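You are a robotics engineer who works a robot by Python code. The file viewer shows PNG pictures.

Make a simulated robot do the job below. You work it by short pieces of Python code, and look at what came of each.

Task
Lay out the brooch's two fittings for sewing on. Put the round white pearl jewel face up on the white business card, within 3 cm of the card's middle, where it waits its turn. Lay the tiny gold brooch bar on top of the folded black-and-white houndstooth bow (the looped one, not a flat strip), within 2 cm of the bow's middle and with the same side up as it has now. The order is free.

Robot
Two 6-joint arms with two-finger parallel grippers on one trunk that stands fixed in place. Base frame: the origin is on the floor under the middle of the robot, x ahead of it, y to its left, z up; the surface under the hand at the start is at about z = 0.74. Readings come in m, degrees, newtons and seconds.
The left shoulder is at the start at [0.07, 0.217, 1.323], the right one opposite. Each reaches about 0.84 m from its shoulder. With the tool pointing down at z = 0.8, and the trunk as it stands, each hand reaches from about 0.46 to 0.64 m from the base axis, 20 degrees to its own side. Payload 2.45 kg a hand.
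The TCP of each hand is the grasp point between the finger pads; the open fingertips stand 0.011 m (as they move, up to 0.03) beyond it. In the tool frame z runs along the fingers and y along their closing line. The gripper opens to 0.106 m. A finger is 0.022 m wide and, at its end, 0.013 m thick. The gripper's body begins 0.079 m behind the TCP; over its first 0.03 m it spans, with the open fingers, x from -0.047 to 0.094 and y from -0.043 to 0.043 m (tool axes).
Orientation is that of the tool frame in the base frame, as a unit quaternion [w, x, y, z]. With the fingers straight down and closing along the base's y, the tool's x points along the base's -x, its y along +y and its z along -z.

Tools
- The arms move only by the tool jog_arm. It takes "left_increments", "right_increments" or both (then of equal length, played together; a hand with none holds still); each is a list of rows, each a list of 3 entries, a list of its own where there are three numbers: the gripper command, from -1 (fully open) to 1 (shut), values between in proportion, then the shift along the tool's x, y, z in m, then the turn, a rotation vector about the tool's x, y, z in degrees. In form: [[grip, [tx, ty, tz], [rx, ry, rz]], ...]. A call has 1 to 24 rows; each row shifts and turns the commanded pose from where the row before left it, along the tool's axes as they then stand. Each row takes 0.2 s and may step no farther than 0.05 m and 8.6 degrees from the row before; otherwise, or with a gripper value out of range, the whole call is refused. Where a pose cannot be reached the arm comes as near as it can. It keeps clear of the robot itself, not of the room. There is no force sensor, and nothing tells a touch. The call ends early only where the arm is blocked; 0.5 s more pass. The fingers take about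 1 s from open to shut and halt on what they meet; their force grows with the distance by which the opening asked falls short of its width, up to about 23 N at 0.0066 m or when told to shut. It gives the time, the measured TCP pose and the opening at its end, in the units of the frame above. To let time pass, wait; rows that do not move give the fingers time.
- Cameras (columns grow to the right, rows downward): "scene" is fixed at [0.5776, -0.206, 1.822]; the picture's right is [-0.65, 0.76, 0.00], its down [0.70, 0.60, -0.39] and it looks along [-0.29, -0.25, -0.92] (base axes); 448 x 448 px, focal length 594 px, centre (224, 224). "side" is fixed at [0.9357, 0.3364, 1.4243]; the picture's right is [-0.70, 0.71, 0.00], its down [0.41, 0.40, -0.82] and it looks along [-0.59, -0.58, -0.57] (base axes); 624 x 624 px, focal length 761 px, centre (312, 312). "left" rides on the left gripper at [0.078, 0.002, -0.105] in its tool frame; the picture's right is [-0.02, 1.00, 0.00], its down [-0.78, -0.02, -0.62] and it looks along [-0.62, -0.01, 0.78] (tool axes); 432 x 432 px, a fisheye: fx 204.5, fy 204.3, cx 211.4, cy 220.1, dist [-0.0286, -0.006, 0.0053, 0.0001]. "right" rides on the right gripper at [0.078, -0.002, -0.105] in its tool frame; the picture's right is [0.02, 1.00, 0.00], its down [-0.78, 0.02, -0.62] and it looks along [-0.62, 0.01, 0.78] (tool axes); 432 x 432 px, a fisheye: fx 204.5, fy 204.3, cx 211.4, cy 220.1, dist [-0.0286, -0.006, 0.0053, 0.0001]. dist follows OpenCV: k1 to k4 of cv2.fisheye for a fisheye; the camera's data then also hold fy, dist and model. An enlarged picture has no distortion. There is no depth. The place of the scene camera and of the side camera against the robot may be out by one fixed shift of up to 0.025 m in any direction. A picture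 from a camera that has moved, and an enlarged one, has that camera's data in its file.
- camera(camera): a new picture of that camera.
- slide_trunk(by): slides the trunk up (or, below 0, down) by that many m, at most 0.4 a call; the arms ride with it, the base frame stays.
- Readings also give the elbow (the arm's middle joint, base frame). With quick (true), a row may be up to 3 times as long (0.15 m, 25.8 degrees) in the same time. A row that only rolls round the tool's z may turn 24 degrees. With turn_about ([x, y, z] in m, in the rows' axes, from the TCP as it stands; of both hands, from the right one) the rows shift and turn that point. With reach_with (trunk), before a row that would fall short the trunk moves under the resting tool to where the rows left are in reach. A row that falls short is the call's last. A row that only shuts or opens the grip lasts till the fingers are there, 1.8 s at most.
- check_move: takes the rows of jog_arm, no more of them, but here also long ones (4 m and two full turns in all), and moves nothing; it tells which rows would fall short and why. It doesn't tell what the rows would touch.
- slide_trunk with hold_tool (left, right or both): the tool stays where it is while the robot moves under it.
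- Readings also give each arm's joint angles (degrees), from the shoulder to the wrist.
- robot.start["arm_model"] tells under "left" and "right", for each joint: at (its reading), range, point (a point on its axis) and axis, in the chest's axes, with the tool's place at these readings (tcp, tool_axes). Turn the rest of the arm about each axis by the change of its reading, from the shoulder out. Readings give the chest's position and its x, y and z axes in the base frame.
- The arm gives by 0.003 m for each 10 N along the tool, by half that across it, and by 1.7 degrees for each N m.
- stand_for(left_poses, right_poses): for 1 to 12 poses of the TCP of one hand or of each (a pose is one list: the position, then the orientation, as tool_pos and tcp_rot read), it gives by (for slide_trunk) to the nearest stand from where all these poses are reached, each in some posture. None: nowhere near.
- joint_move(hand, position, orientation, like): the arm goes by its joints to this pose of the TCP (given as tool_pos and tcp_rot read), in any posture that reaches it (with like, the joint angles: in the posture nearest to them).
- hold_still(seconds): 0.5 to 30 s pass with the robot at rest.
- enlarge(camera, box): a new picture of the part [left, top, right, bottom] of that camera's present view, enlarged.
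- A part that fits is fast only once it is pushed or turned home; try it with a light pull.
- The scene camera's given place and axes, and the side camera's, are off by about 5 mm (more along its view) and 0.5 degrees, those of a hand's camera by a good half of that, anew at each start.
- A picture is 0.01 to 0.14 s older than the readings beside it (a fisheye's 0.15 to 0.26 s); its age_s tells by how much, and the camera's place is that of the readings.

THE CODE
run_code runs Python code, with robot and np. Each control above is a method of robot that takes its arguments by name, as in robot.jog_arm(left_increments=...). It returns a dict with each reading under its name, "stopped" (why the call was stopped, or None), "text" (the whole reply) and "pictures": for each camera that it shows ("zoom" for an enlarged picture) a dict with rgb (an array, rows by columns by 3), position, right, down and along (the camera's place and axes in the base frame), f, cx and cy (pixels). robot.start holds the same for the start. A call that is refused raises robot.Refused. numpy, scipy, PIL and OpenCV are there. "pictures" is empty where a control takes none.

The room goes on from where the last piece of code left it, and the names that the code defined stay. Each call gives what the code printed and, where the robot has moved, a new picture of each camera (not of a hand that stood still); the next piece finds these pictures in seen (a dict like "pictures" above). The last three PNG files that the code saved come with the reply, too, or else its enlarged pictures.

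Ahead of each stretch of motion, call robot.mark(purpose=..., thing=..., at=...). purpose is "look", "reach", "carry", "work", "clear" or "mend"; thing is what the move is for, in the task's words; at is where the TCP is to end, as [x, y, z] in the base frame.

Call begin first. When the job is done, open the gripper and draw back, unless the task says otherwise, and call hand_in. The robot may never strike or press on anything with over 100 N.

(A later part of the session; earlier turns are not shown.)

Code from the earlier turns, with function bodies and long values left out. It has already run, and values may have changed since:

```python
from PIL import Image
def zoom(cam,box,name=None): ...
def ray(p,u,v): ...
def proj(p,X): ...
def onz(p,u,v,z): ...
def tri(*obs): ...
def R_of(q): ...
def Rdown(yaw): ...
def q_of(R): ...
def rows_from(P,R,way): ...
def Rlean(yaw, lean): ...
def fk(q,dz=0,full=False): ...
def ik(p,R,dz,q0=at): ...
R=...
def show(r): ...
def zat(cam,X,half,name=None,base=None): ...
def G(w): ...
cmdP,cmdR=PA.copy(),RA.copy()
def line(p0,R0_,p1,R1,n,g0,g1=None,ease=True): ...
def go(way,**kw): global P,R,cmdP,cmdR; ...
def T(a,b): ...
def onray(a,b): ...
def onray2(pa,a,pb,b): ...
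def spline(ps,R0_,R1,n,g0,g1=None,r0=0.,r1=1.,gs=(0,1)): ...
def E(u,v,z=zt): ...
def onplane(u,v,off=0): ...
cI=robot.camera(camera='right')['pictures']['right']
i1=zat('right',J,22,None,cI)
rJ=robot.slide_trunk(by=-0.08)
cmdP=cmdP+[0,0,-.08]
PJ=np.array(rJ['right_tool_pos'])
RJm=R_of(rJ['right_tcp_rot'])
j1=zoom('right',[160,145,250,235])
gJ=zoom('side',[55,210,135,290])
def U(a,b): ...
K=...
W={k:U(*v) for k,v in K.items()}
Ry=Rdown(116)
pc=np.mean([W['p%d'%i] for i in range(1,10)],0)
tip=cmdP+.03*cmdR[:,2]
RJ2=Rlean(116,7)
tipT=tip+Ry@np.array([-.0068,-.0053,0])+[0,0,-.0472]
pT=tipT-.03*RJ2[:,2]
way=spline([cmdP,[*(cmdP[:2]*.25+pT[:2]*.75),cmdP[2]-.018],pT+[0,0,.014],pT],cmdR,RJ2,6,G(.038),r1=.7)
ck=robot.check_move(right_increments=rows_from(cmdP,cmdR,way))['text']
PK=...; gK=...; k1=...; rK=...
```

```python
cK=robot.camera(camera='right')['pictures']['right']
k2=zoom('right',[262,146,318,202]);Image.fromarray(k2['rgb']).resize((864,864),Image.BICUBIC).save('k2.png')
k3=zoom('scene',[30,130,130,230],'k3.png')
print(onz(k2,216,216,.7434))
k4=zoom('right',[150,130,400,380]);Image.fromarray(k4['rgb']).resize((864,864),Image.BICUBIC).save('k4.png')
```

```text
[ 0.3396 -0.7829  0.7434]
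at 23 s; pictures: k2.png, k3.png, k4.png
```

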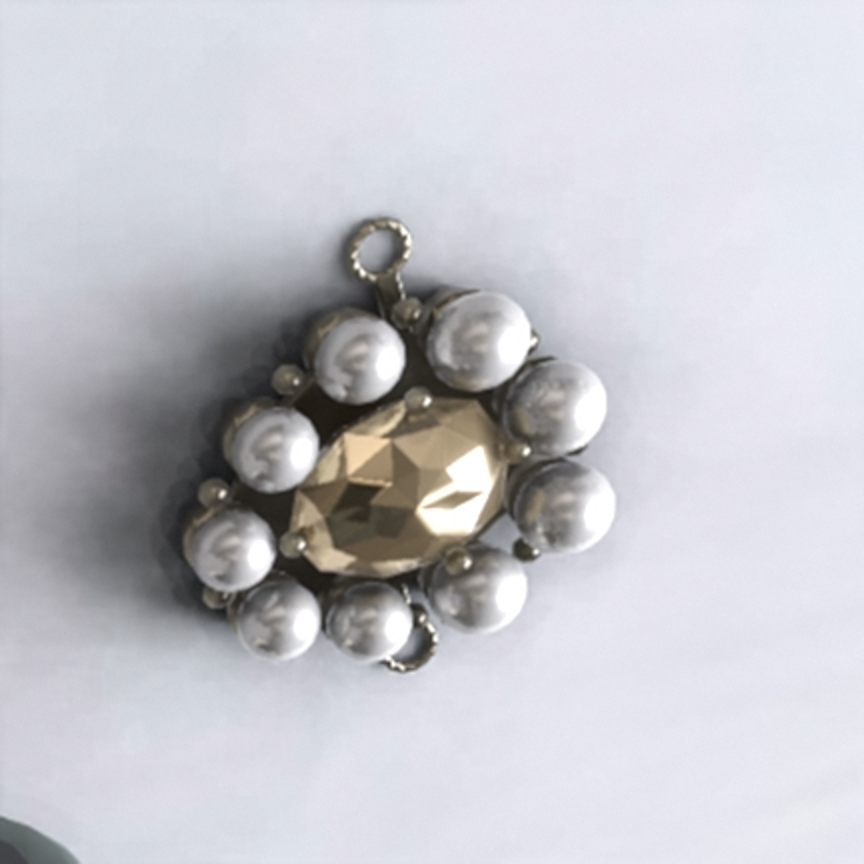

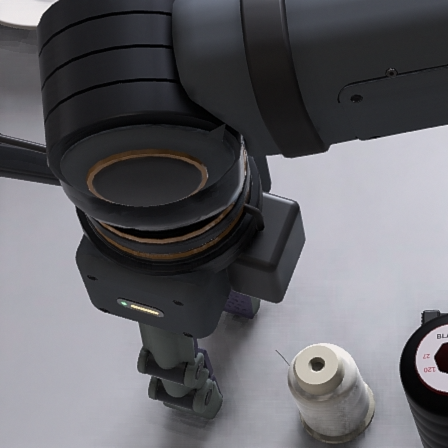

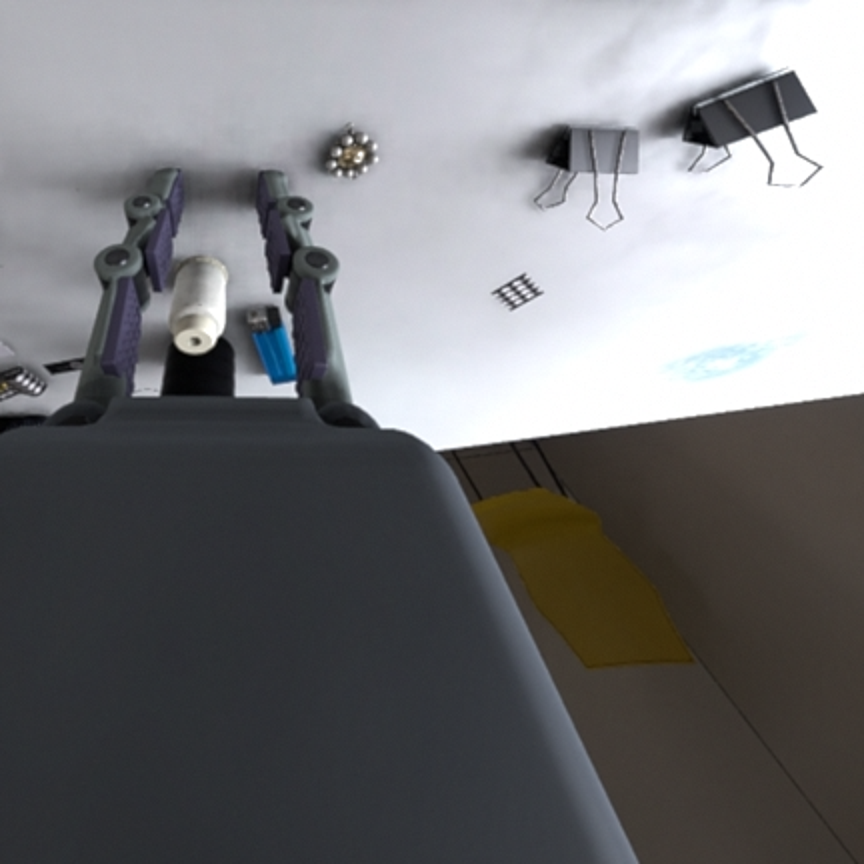

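```python
pads={k:onray2(k1,np.array(a)/3,gK,np.array(b)/2) for k,(a,b) in {'R out':((1045,580),(573,690)),'R in':((1014,920),(747,739)),'L in':((355,912),(554,912))}.items()}
for k,v in pads.items(): print(k,v,(Ry.T@(v-PK)*1000).round(1))
ri=onray2(k2,np.array((408,643))/2,gK,np.array((827,521))/2);print('ring in',ri,(Ry.T@(ri-PK)*1000).round(1))
pe2=[(358,358),(478,340),(557,408),(566,506),(479,589),(369,622),(278,619),(232,549),(274,448)]
zp=ri[2]+.0043
X=np.array([onz(k2,u/2,v/2,zp) for u,v in pe2]);Y=((X-PK)@Ry*1000);print(Y.round(1),Y.mean(0),X.mean(0))
print('old shape',np.array([Ry.T@(W['p%d'%i]-pc) for i in range(1,10)]).round(4)[:,:2]*1000,(Y-Y.mean(0))[:,:2].round(1))
print('clip',onz(cK,376,180,.74),'lighter',onz(cK,236,277,.75))
```

```text
R out [ 0.3754 -0.7523  0.7438] [10.9 15.2 26.9]
R in [ 0.3658 -0.7328  0.7419] [-10.8  15.3  28.8]
L in [ 0.4004 -0.7152  0.7411] [-11.4 -23.5  29.6]
ring in [ 0.331  -0.7714  0.7415] [ 8.6 63.5 29.2]
[[27.6 54.4 24.9]
 [28.8 61.1 24.9]
 [25.  66.7 24.9]
 [19.1 68.9 24.9]
 [13.9 65.  24.9]
 [11.6 58.8 24.9]
 [11.7 53.2 24.9]
 [16.1 49.4 24.9]
 [22.3 50.7 24.9]] [19.5611 58.6705 24.9308] [ 0.3401 -0.7791  0.7458]
old shape [[ 8.1 -4.4]
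 [ 9.4  2.2]
 [ 5.8  7.9]
 [-0.3 10.2]
 [-5.7  6.4]
 [-8.   0.3]
 [-8.1 -5.3]
 [-3.8 -9.2]
 [ 2.6 -8. ]] [[ 8.1 -4.3]
 [ 9.2  2.4]
 [ 5.4  8. ]
 [-0.4 10.2]
 [-5.7  6.3]
 [-7.9  0.1]
 [-7.9 -5.5]
 [-3.5 -9.2]
 [ 2.7 -8. ]]
clip [ 0.2522 -0.828   0.74  ] lighter [ 0.3262 -0.6729  0.75  ]
at 23 s; pictures: none, as the robot has not moved
```

```python
tip=cmdP+.03*cmdR[:,2]
RJ3=Rlean(116,10)
tipT=tip+Ry@np.array([.0195,.0634,0])+[0,0,.0002]
pT=tipT-.03*RJ3[:,2];print(pT)
print(ik(pT,RJ3,-.2,np.array(rK['right_joint angles'])))
dxy=pT-cmdP
way=spline([cmdP,cmdP+.02*dxy+[0,0,.016],cmdP+.25*dxy+[0,0,.03],cmdP+.75*dxy+[0,0,.03],cmdP+.99*dxy+[0,0,.017],pT],cmdR,RJ3,10,G(.038),r0=.1,r1=.7)
ck=robot.check_move(right_increments=rows_from(cmdP,cmdR,way))['text'];print(ck)
if ck.startswith('every row'):
    robot.mark(purpose='mend',thing='round white pearl jewel',at=[float(x) for x in pT])
    rL=go(way);PL,RL=P.copy(),R.copy()
    l1=zoom('right',[160,145,250,235]);Image.fromarray(l1['rgb']).resize((1296,1296),Image.BICUBIC).save('l1.png')
    gL=zoom('side',[65,205,135,275]);Image.fromarray(gL['rgb']).resize((1248,1248),Image.BICUBIC).save('gL.png')
```

```text
[ 0.3399 -0.7798  0.768 ]
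(array([  14.6542,   69.1713,    0.    ,   39.0028,   62.4146,  -74.2394,
       -162.3348]), np.float64(3.598551395454087e-15))
every row is in reach
stopped None
time_s 25.2
right_tool_pos [0.3366, -0.7805, 0.7712]
right_tcp_rot [0.046, 0.845, -0.528, 0.075]
right_width 0.0377
right_joint angles [8.9, 71.9, 0.0, 42.1, 67.9, -73.2, -160.6]
chest position [0.0028, -0.0011, 1.1225]
cmd [ 0.3399 -0.7798  0.768 ] err [-0.0033 -0.0007  0.0032] [-0.0461 -0.1155  0.0087]
at 25 s; pictures: scene, right, side, l1.png, gL.png
```

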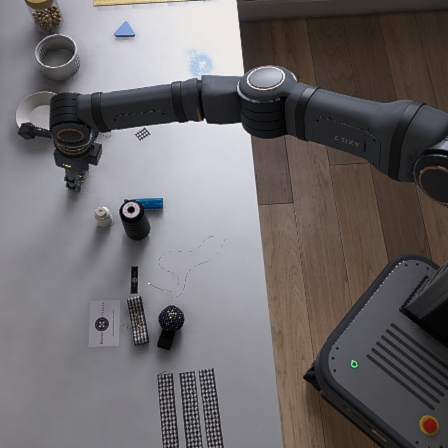

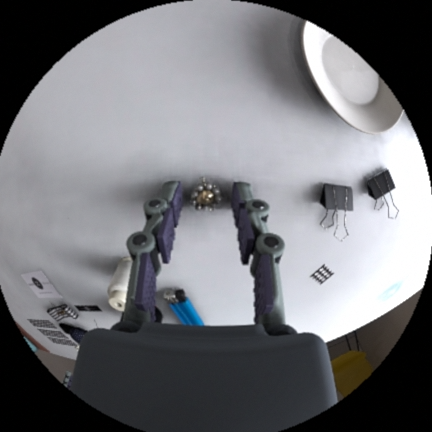

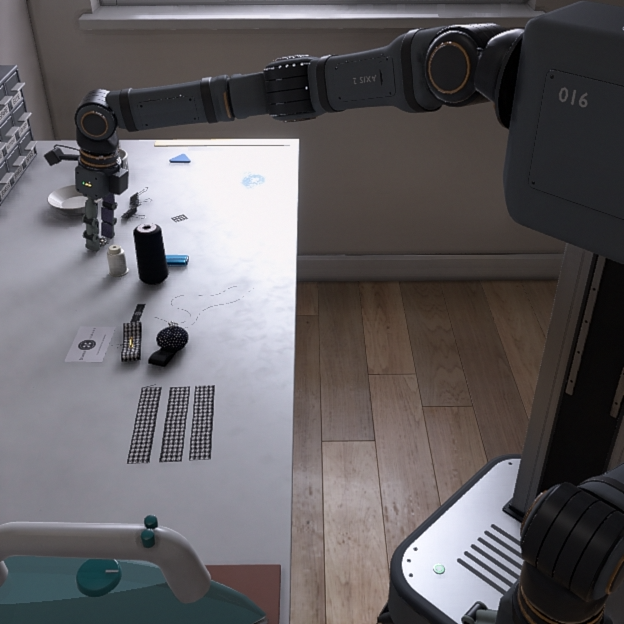

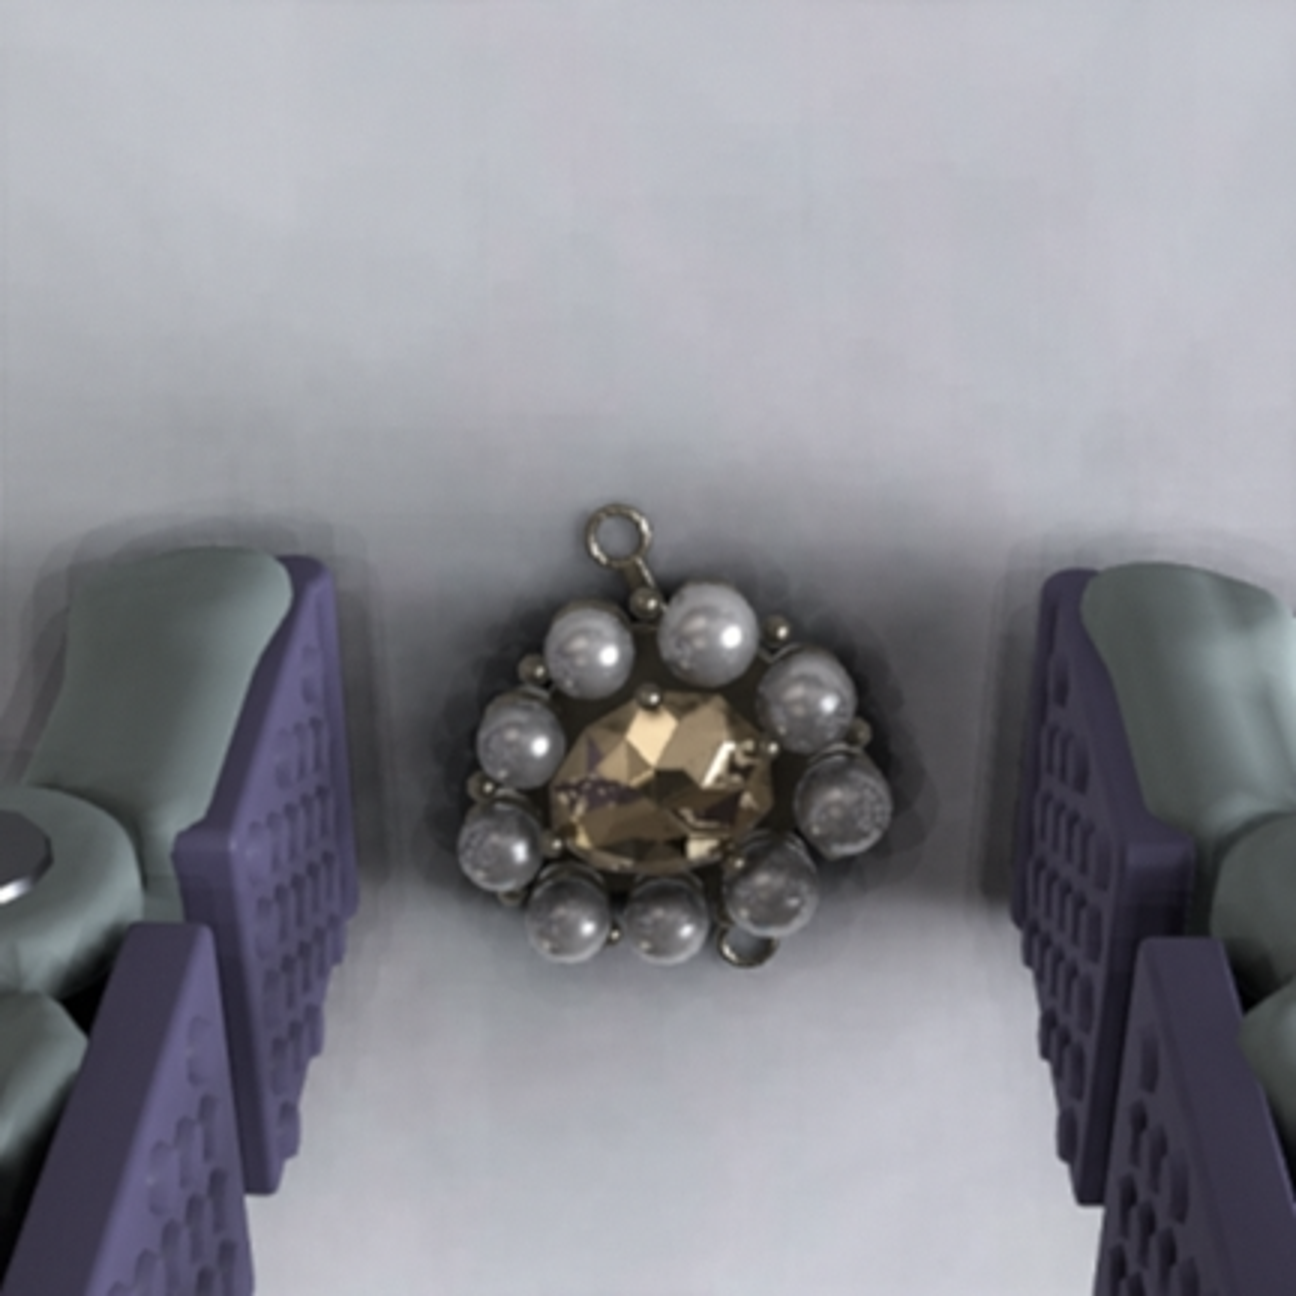

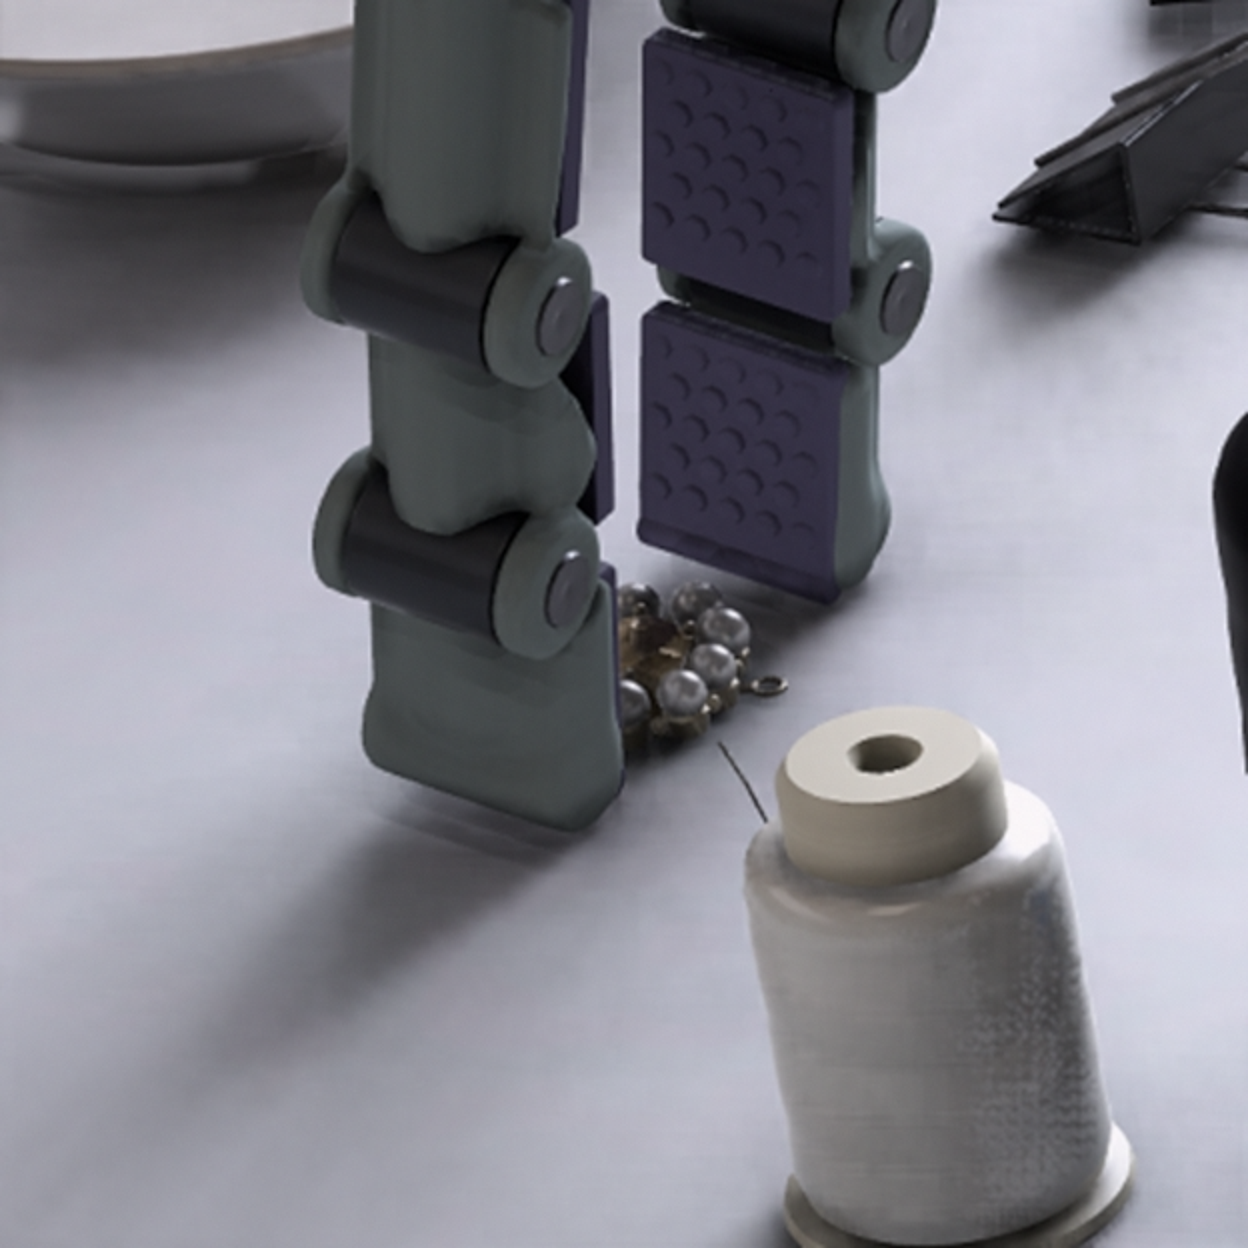

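```python
for k,(a,b) in {'R out':((1045,580),(639,538)),'R in':((1014,920),(832,600)),'L in':((355,912),(623,780)),'ring in':((748,940),(767,685)),'p4':((843,806),(698,605)),'p5':((771,886),(725,632)),'p6':((665,925),(714,666)),'p7':((567,922),(684,692))}.items():
    v=onray2(l1,np.array(a)/3,gL,np.array(b)/2);print(k,(Ry.T@(v-PL)*1000).round(1))
```

```text
R out [13.2 16.5 27.6]
R in [-8.6 16.6 30.5]
L in [ -9.  -22.6  30.9]
ring in [-10.8   0.8  31.7]
p4 [-0.2  6.  27.3]
p5 [-5.3  2.  27.6]
p6 [-8.  -4.1 27.7]
p7 [-8.  -9.8 27.8]
at 25 s; pictures: none, as the robot has not moved
```

```python
p=cmdP+Ry@np.array([-.001,-.0005,0])+[0,0,-.0015]
robot.mark(purpose='reach',thing='round white pearl jewel',at=[float(x) for x in p])
rM=go([(G(.033),p,cmdR),(G(.028),p,cmdR),(G(.024),p,cmdR),(G(.0195),p,cmdR)])
PM,RM=P.copy(),R.copy()
m1=zoom('right',[160,145,250,235]);Image.fromarray(m1['rgb']).resize((864,864),Image.BICUBIC).save('m1.png')
gM=zoom('side',[65,205,135,275],'gM.png')
```

```text
stopped None
time_s 26.6
right_tool_pos [0.3378, -0.7803, 0.7715]
right_tcp_rot [0.048, 0.845, -0.528, 0.076]
right_width 0.024
right_joint angles [8.5, 71.9, 0.0, 42.5, 67.9, -73.0, -160.2]
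chest position [0.0021, -0.001, 1.1229]
cmd [ 0.3399 -0.7787  0.7665] err [-0.0021 -0.0016  0.005 ] [-0.3001 -0.0913 -0.0029]
at 27 s; pictures: scene, right, side, m1.png, gM.png
```

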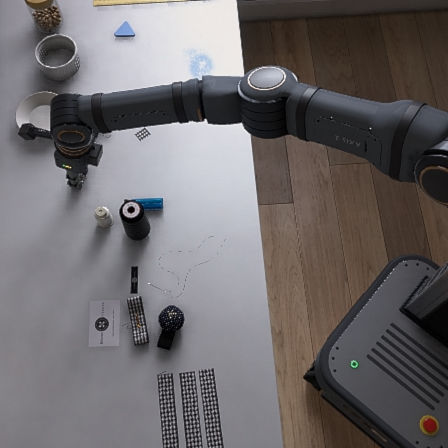

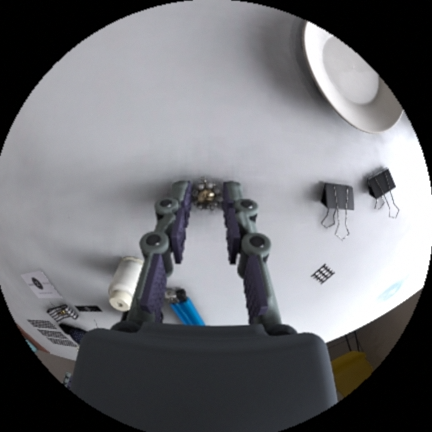

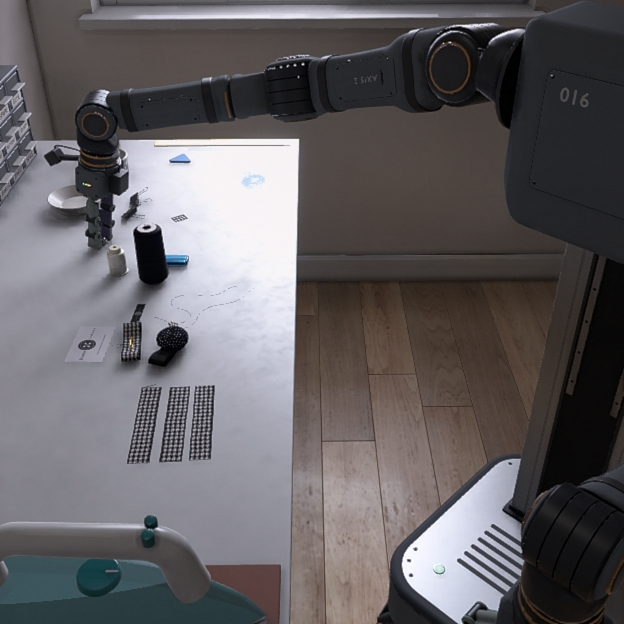

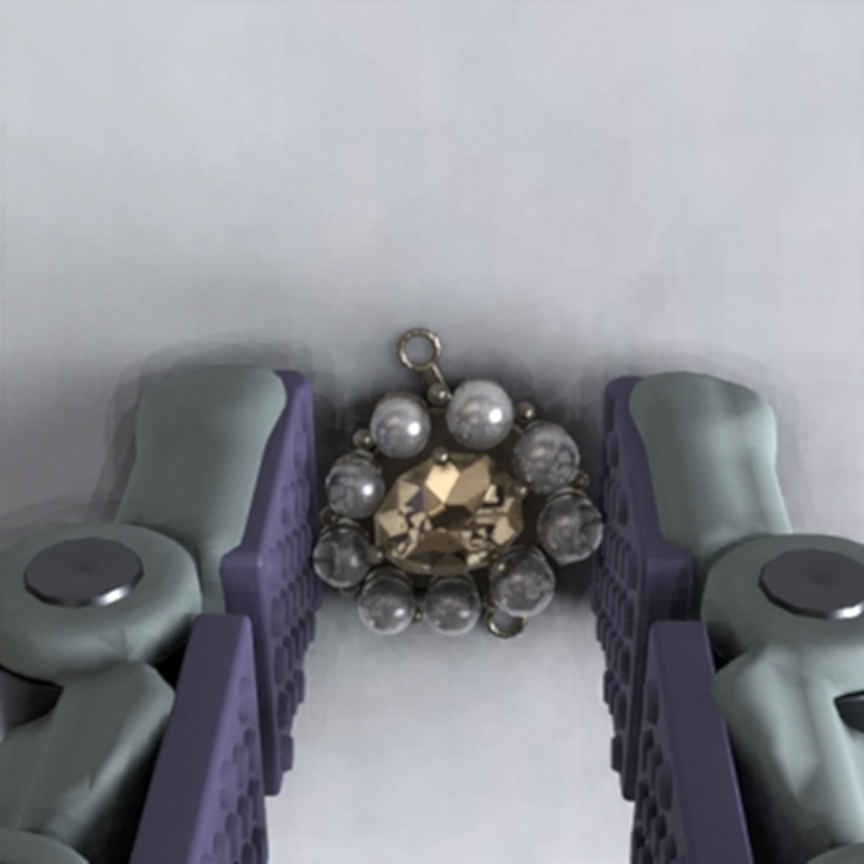

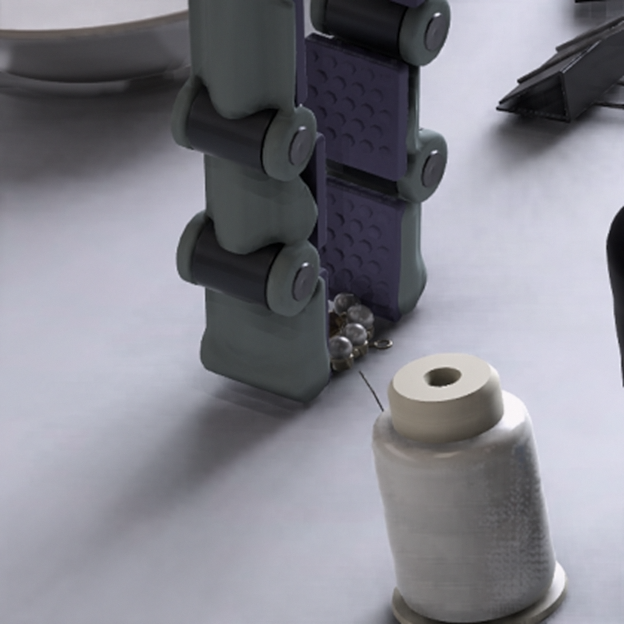

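```python
pCard=np.array([.5164,-.5338,.7675]);gj=G(.0195)
robot.mark(purpose='carry',thing='round white pearl jewel',at=[float(x) for x in pCard])
rN=go(spline([cmdP,cmdP+[.0005,0,.018],cmdP+[.012,.002,.045]],cmdR,cmdR,4,gj))
n1=zoom('right',[160,145,250,235]);Image.fromarray(n1['rgb']).resize((864,864),Image.BICUBIC).save('n1.png')
gN=zoom('side',[60,190,130,260],'gN.png')
```

```text
stopped None
time_s 28.1
right_tool_pos [0.3497, -0.777, 0.8118]
right_tcp_rot [0.048, 0.845, -0.528, 0.075]
right_width 0.024
right_joint angles [8.6, 75.7, 0.0, 46.6, 69.7, -77.1, -157.3]
chest position [0.0036, -0.0018, 1.1227]
cmd [ 0.3519 -0.7767  0.8115] err [-0.0022 -0.0003  0.0003] [-0.2396  0.0055 -0.0082]
at 28 s; pictures: scene, right, side, n1.png, gN.png
```

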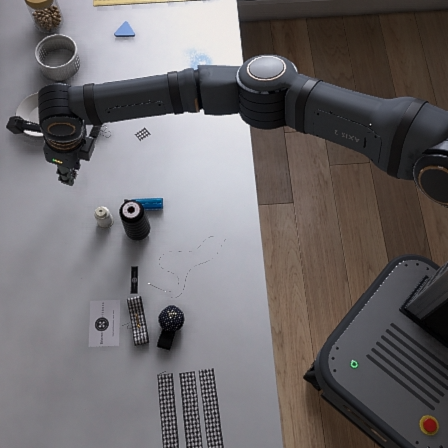

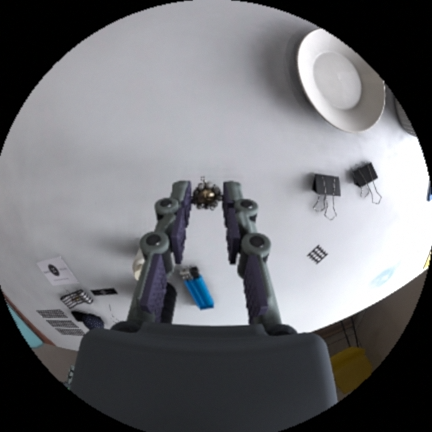

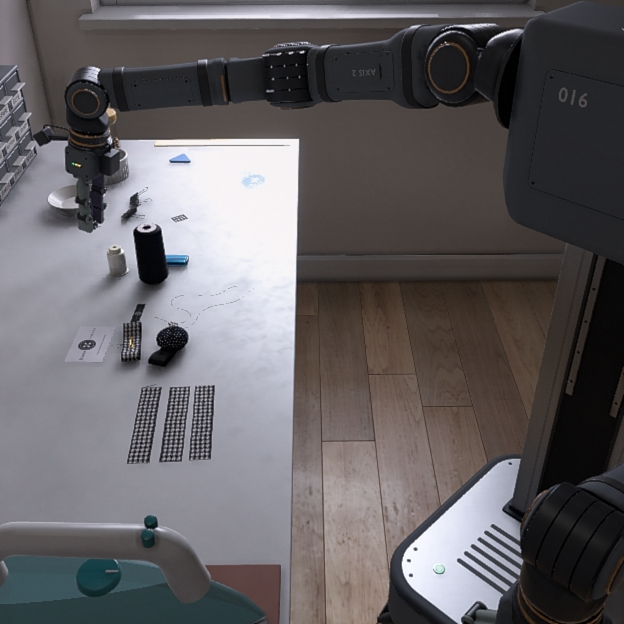

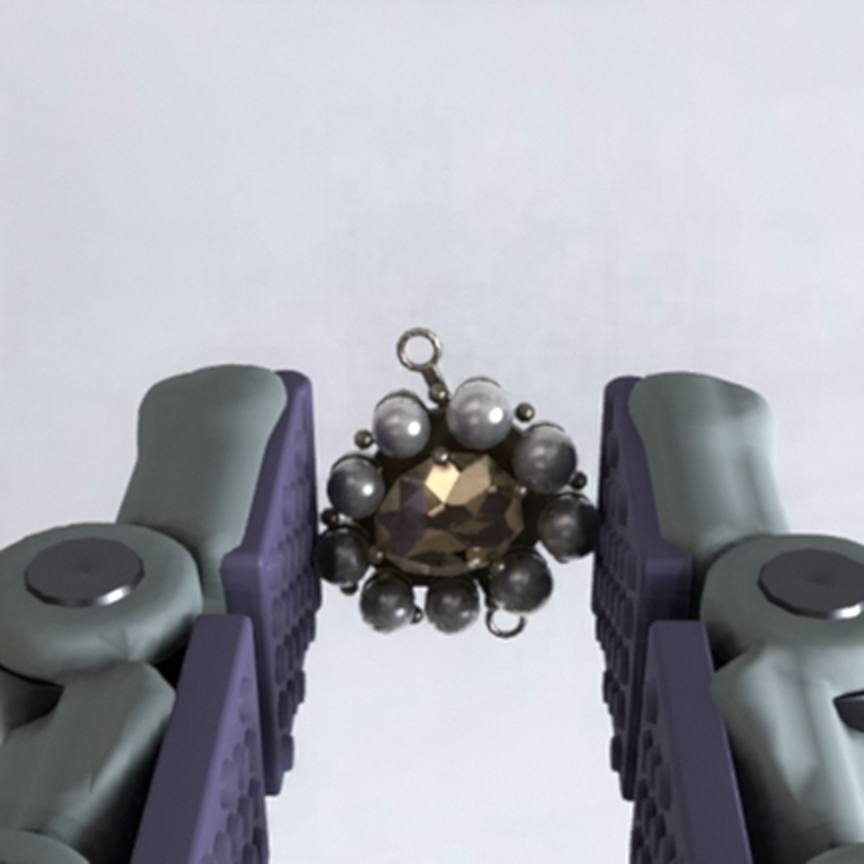

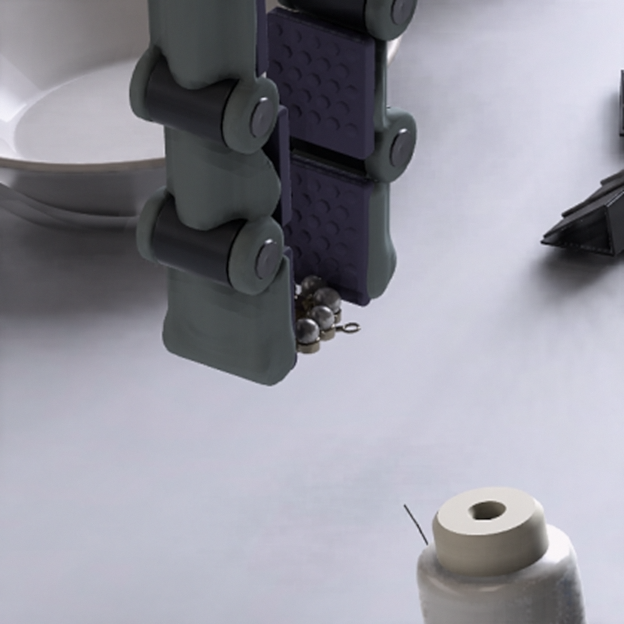

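```python
way=spline([cmdP,[.395,-.755,.84],[.465,-.66,.848],[.508,-.555,.825],[pCard[0],pCard[1],.792]],cmdR,cmdR,12,gj)
ck=robot.check_move(right_increments=rows_from(cmdP,cmdR,way))['text'];print(ck)
if ck.startswith('every row'):
    rO=go(way);PO,RO=P.copy(),R.copy()
    o1=zoom('right',[135,120,275,260]);Image.fromarray(o1['rgb']).resize((1296,1296),Image.BICUBIC).save('o1.png')
    gO=zoom('side',[55,295,135,375]);Image.fromarray(gO['rgb']).resize((1248,1248),Image.BICUBIC).save('gO.png')
```

```text
every row is in reach
stopped None
time_s 31.8
right_tool_pos [0.5137, -0.5344, 0.7942]
right_tcp_rot [0.045, 0.845, -0.528, 0.074]
right_width 0.024
right_joint angles [24.7, 45.4, 0.0, 77.2, 33.9, -99.2, -127.1]
chest position [0.0034, -0.0011, 1.122]
cmd [ 0.5164 -0.5338  0.792 ] err [-0.0027 -0.0006  0.0022] [ 0.1112 -0.0792  0.0119]
at 32 s; pictures: scene, right, side, o1.png, gO.png
```

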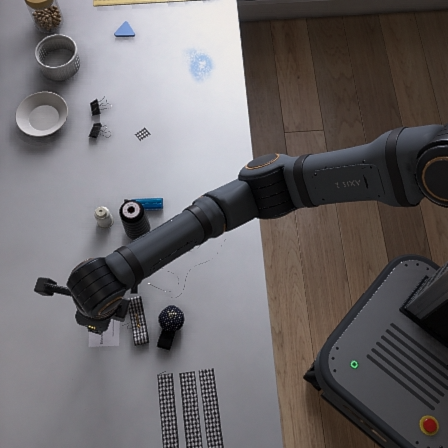

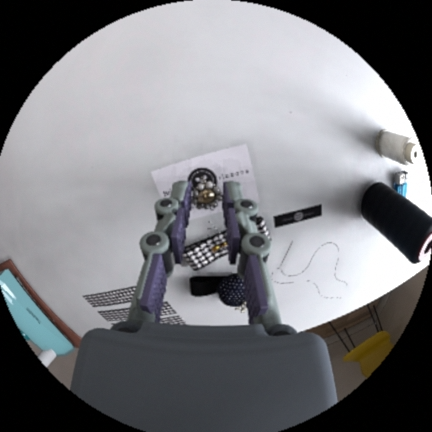

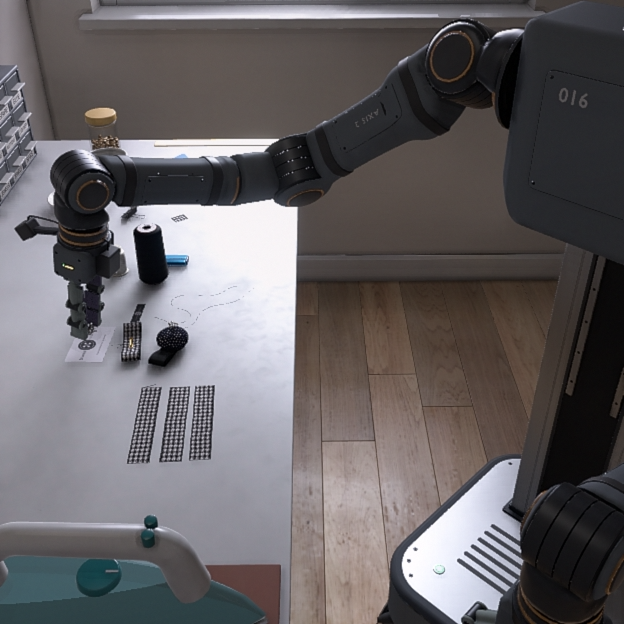

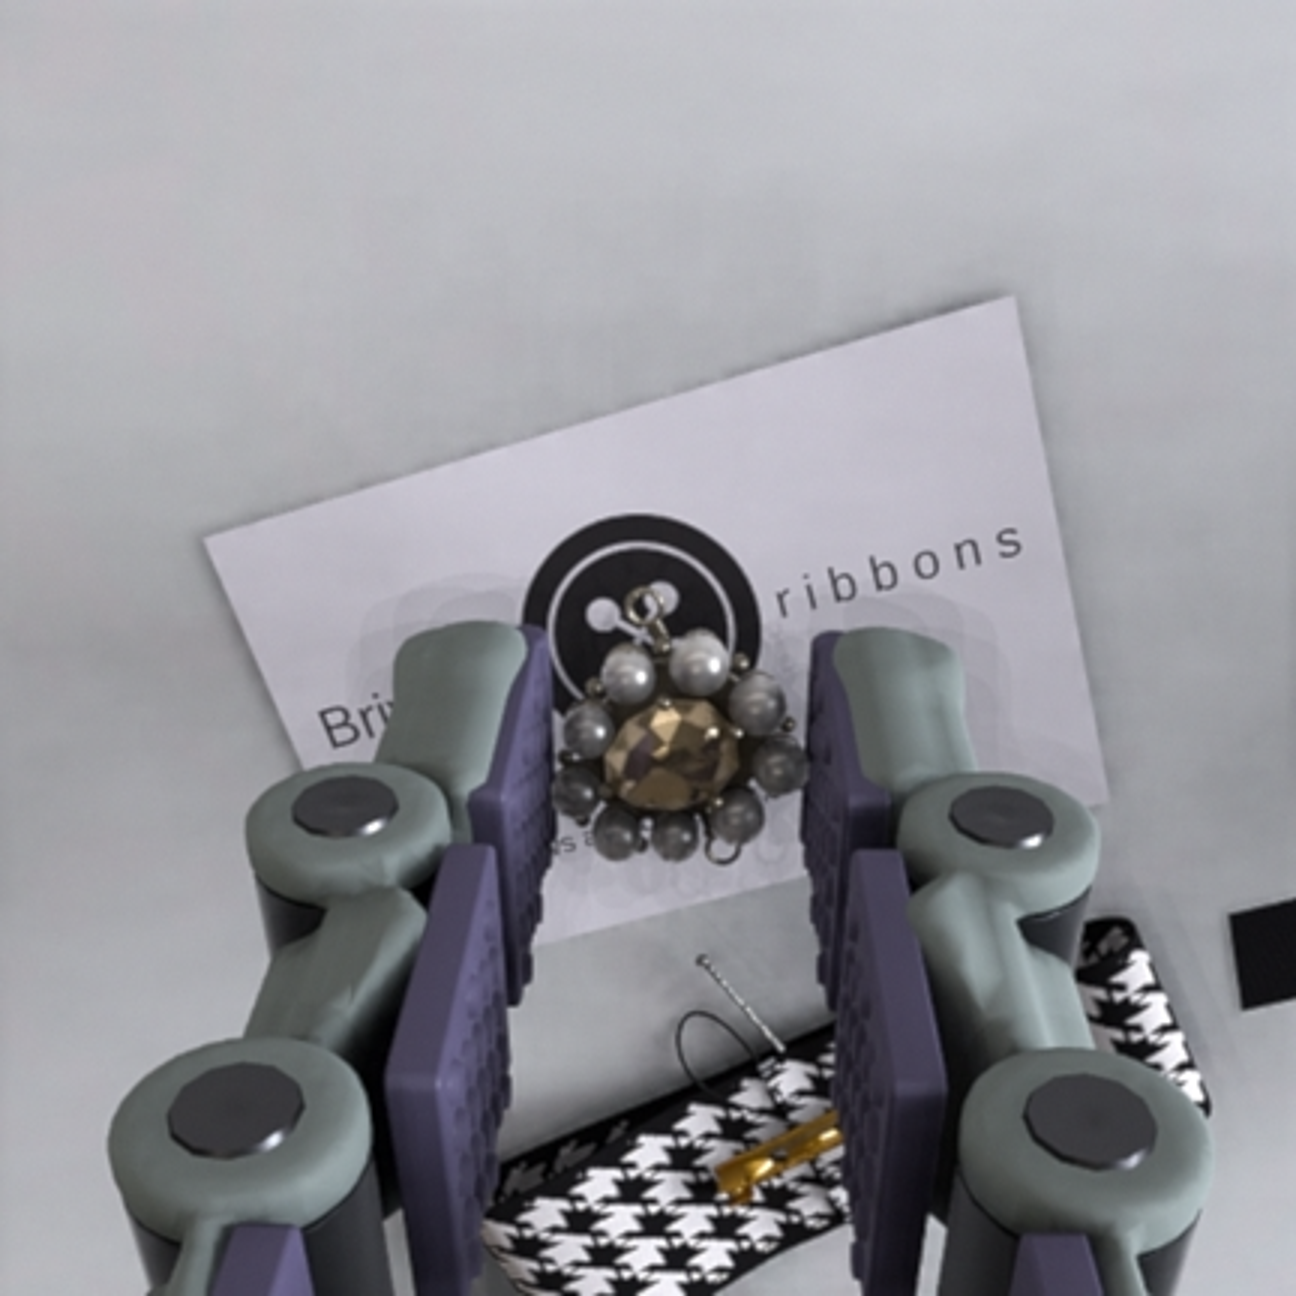

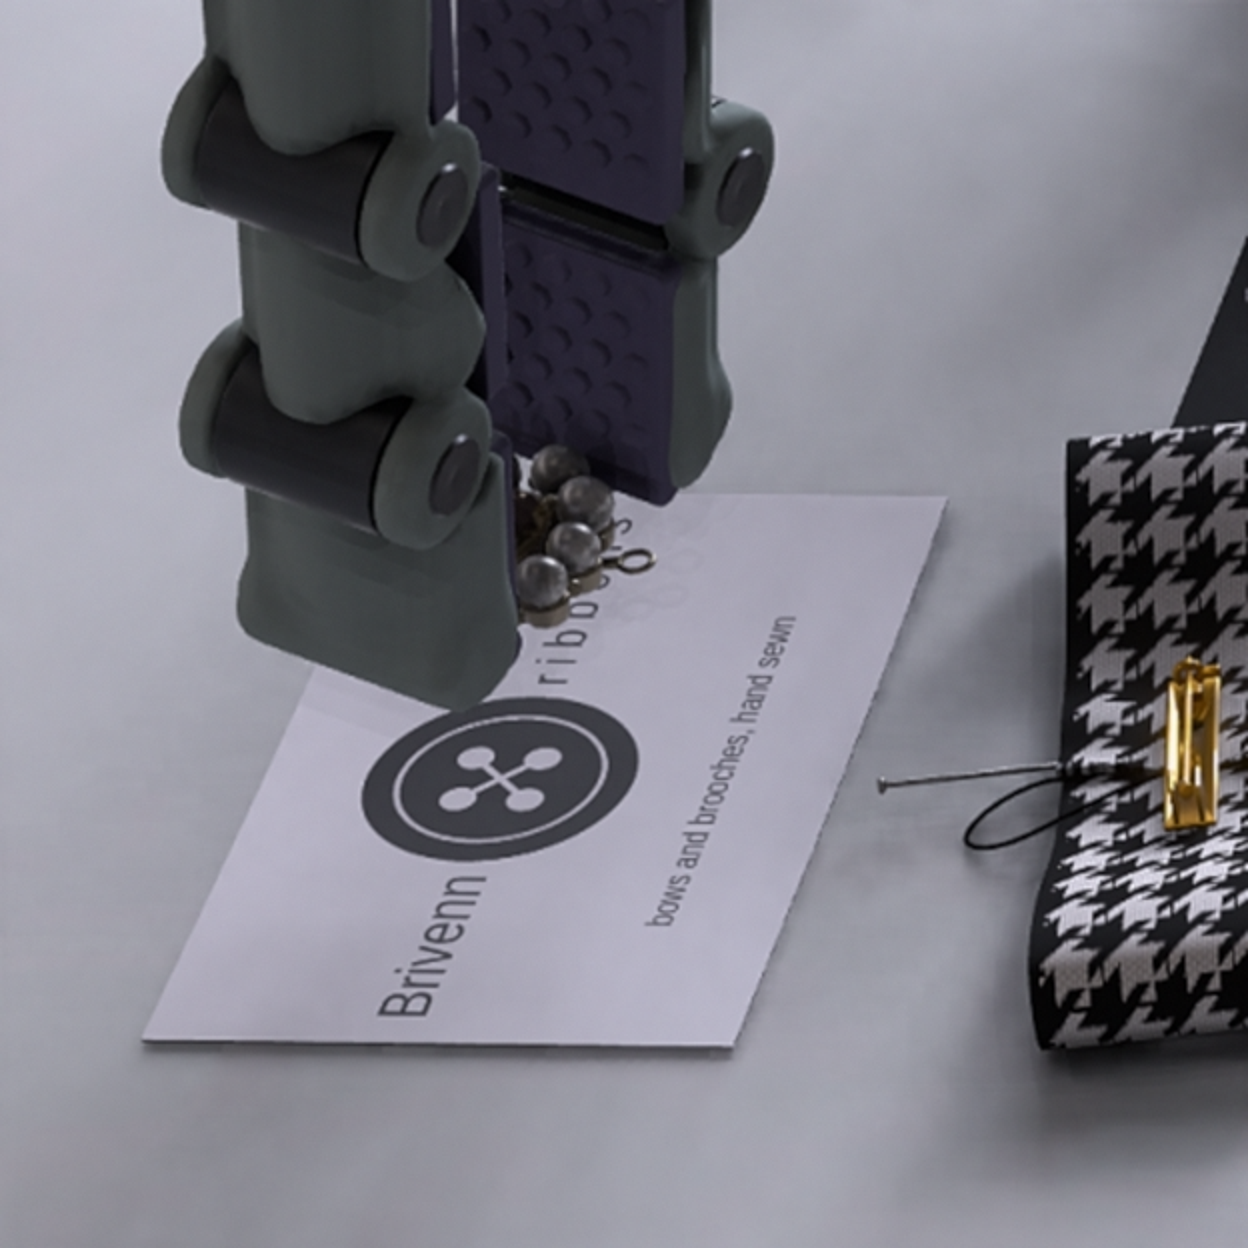

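```python
Z={k:onray2(o1,np.array(a)/3,gO,np.array(b)/2) for k,(a,b) in {'card bl':((204,540),(143,1040)),'card tr':((1107,802),(947,497)),'hole':((602,614),(457,798)),'hole2':((661,597),(476,758)),'ring in':((723,848),(633,560)),'p4':((778,765),(559,470)),'p5':((738,815),(586,502)),'p7':((617,837),(542,581)),'R in':((800,836),(663,502))}.items()}
for k,v in Z.items(): print(k,v,(Ry.T@(v-PO)*1000).round(1))
mid=(Z['card bl']+Z['card tr'])/2;jc=onz(o1,675/3,750/3,Z['p5'][2]);print(mid,jc,mid-jc)
```

```text
card bl [ 0.5679 -0.5218  0.7371] [ 12.5 -54.2  57.1]
card tr [ 0.4666 -0.5414  0.741 ] [-14.4  45.4  53.2]
hole [ 0.5266 -0.5341  0.7377] [  5.3 -11.7  56.5]
hole2 [ 0.5217 -0.5386  0.7375] [ 7.3 -5.3 56.7]
ring in [ 0.5073 -0.5252  0.7622] [-11.    1.7  32. ]
p4 [ 0.5076 -0.5371  0.7664] [-0.2  6.7 27.8]
p5 [ 0.5086 -0.5308  0.7664] [-5.5  3.  27.8]
p7 [ 0.5179 -0.5231  0.7658] [-8.3 -8.8 28.4]
R in [ 0.5013 -0.5303  0.7631] [-9.1  9.3 31.1]
[ 0.5172 -0.5316  0.7391] [ 0.517  -0.534   0.7664] [ 0.0002  0.0024 -0.0274]
at 32 s; pictures: none, as the robot has not moved
```

```python
p=cmdP+[.0005,.0015,-.0232]
robot.mark(purpose='carry',thing='round white pearl jewel',at=[float(x) for x in p])
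rP=go(line(cmdP,cmdR,p,cmdR,4,gj));PP,RP=P.copy(),R.copy()
p1=zoom('right',[135,120,275,260]);Image.fromarray(p1['rgb']).resize((1296,1296),Image.BICUBIC).save('p1.png')
gP=zoom('side',[55,295,135,375]);Image.fromarray(gP['rgb']).resize((1248,1248),Image.BICUBIC).save('gP.png')
```

```text
stopped None
time_s 33.2
right_tool_pos [0.5138, -0.5336, 0.7731]
right_tcp_rot [0.045, 0.845, -0.527, 0.075]
right_width 0.024
right_joint angles [23.4, 43.9, 0.0, 75.7, 32.6, -96.5, -127.4]
chest position [0.0023, 0.0001, 1.1236]
cmd [ 0.5169 -0.5323  0.7688] err [-0.0031 -0.0013  0.0043] [ 0.0423 -0.1708  0.1141]
at 33 s; pictures: scene, right, side, p1.png, gP.png
```

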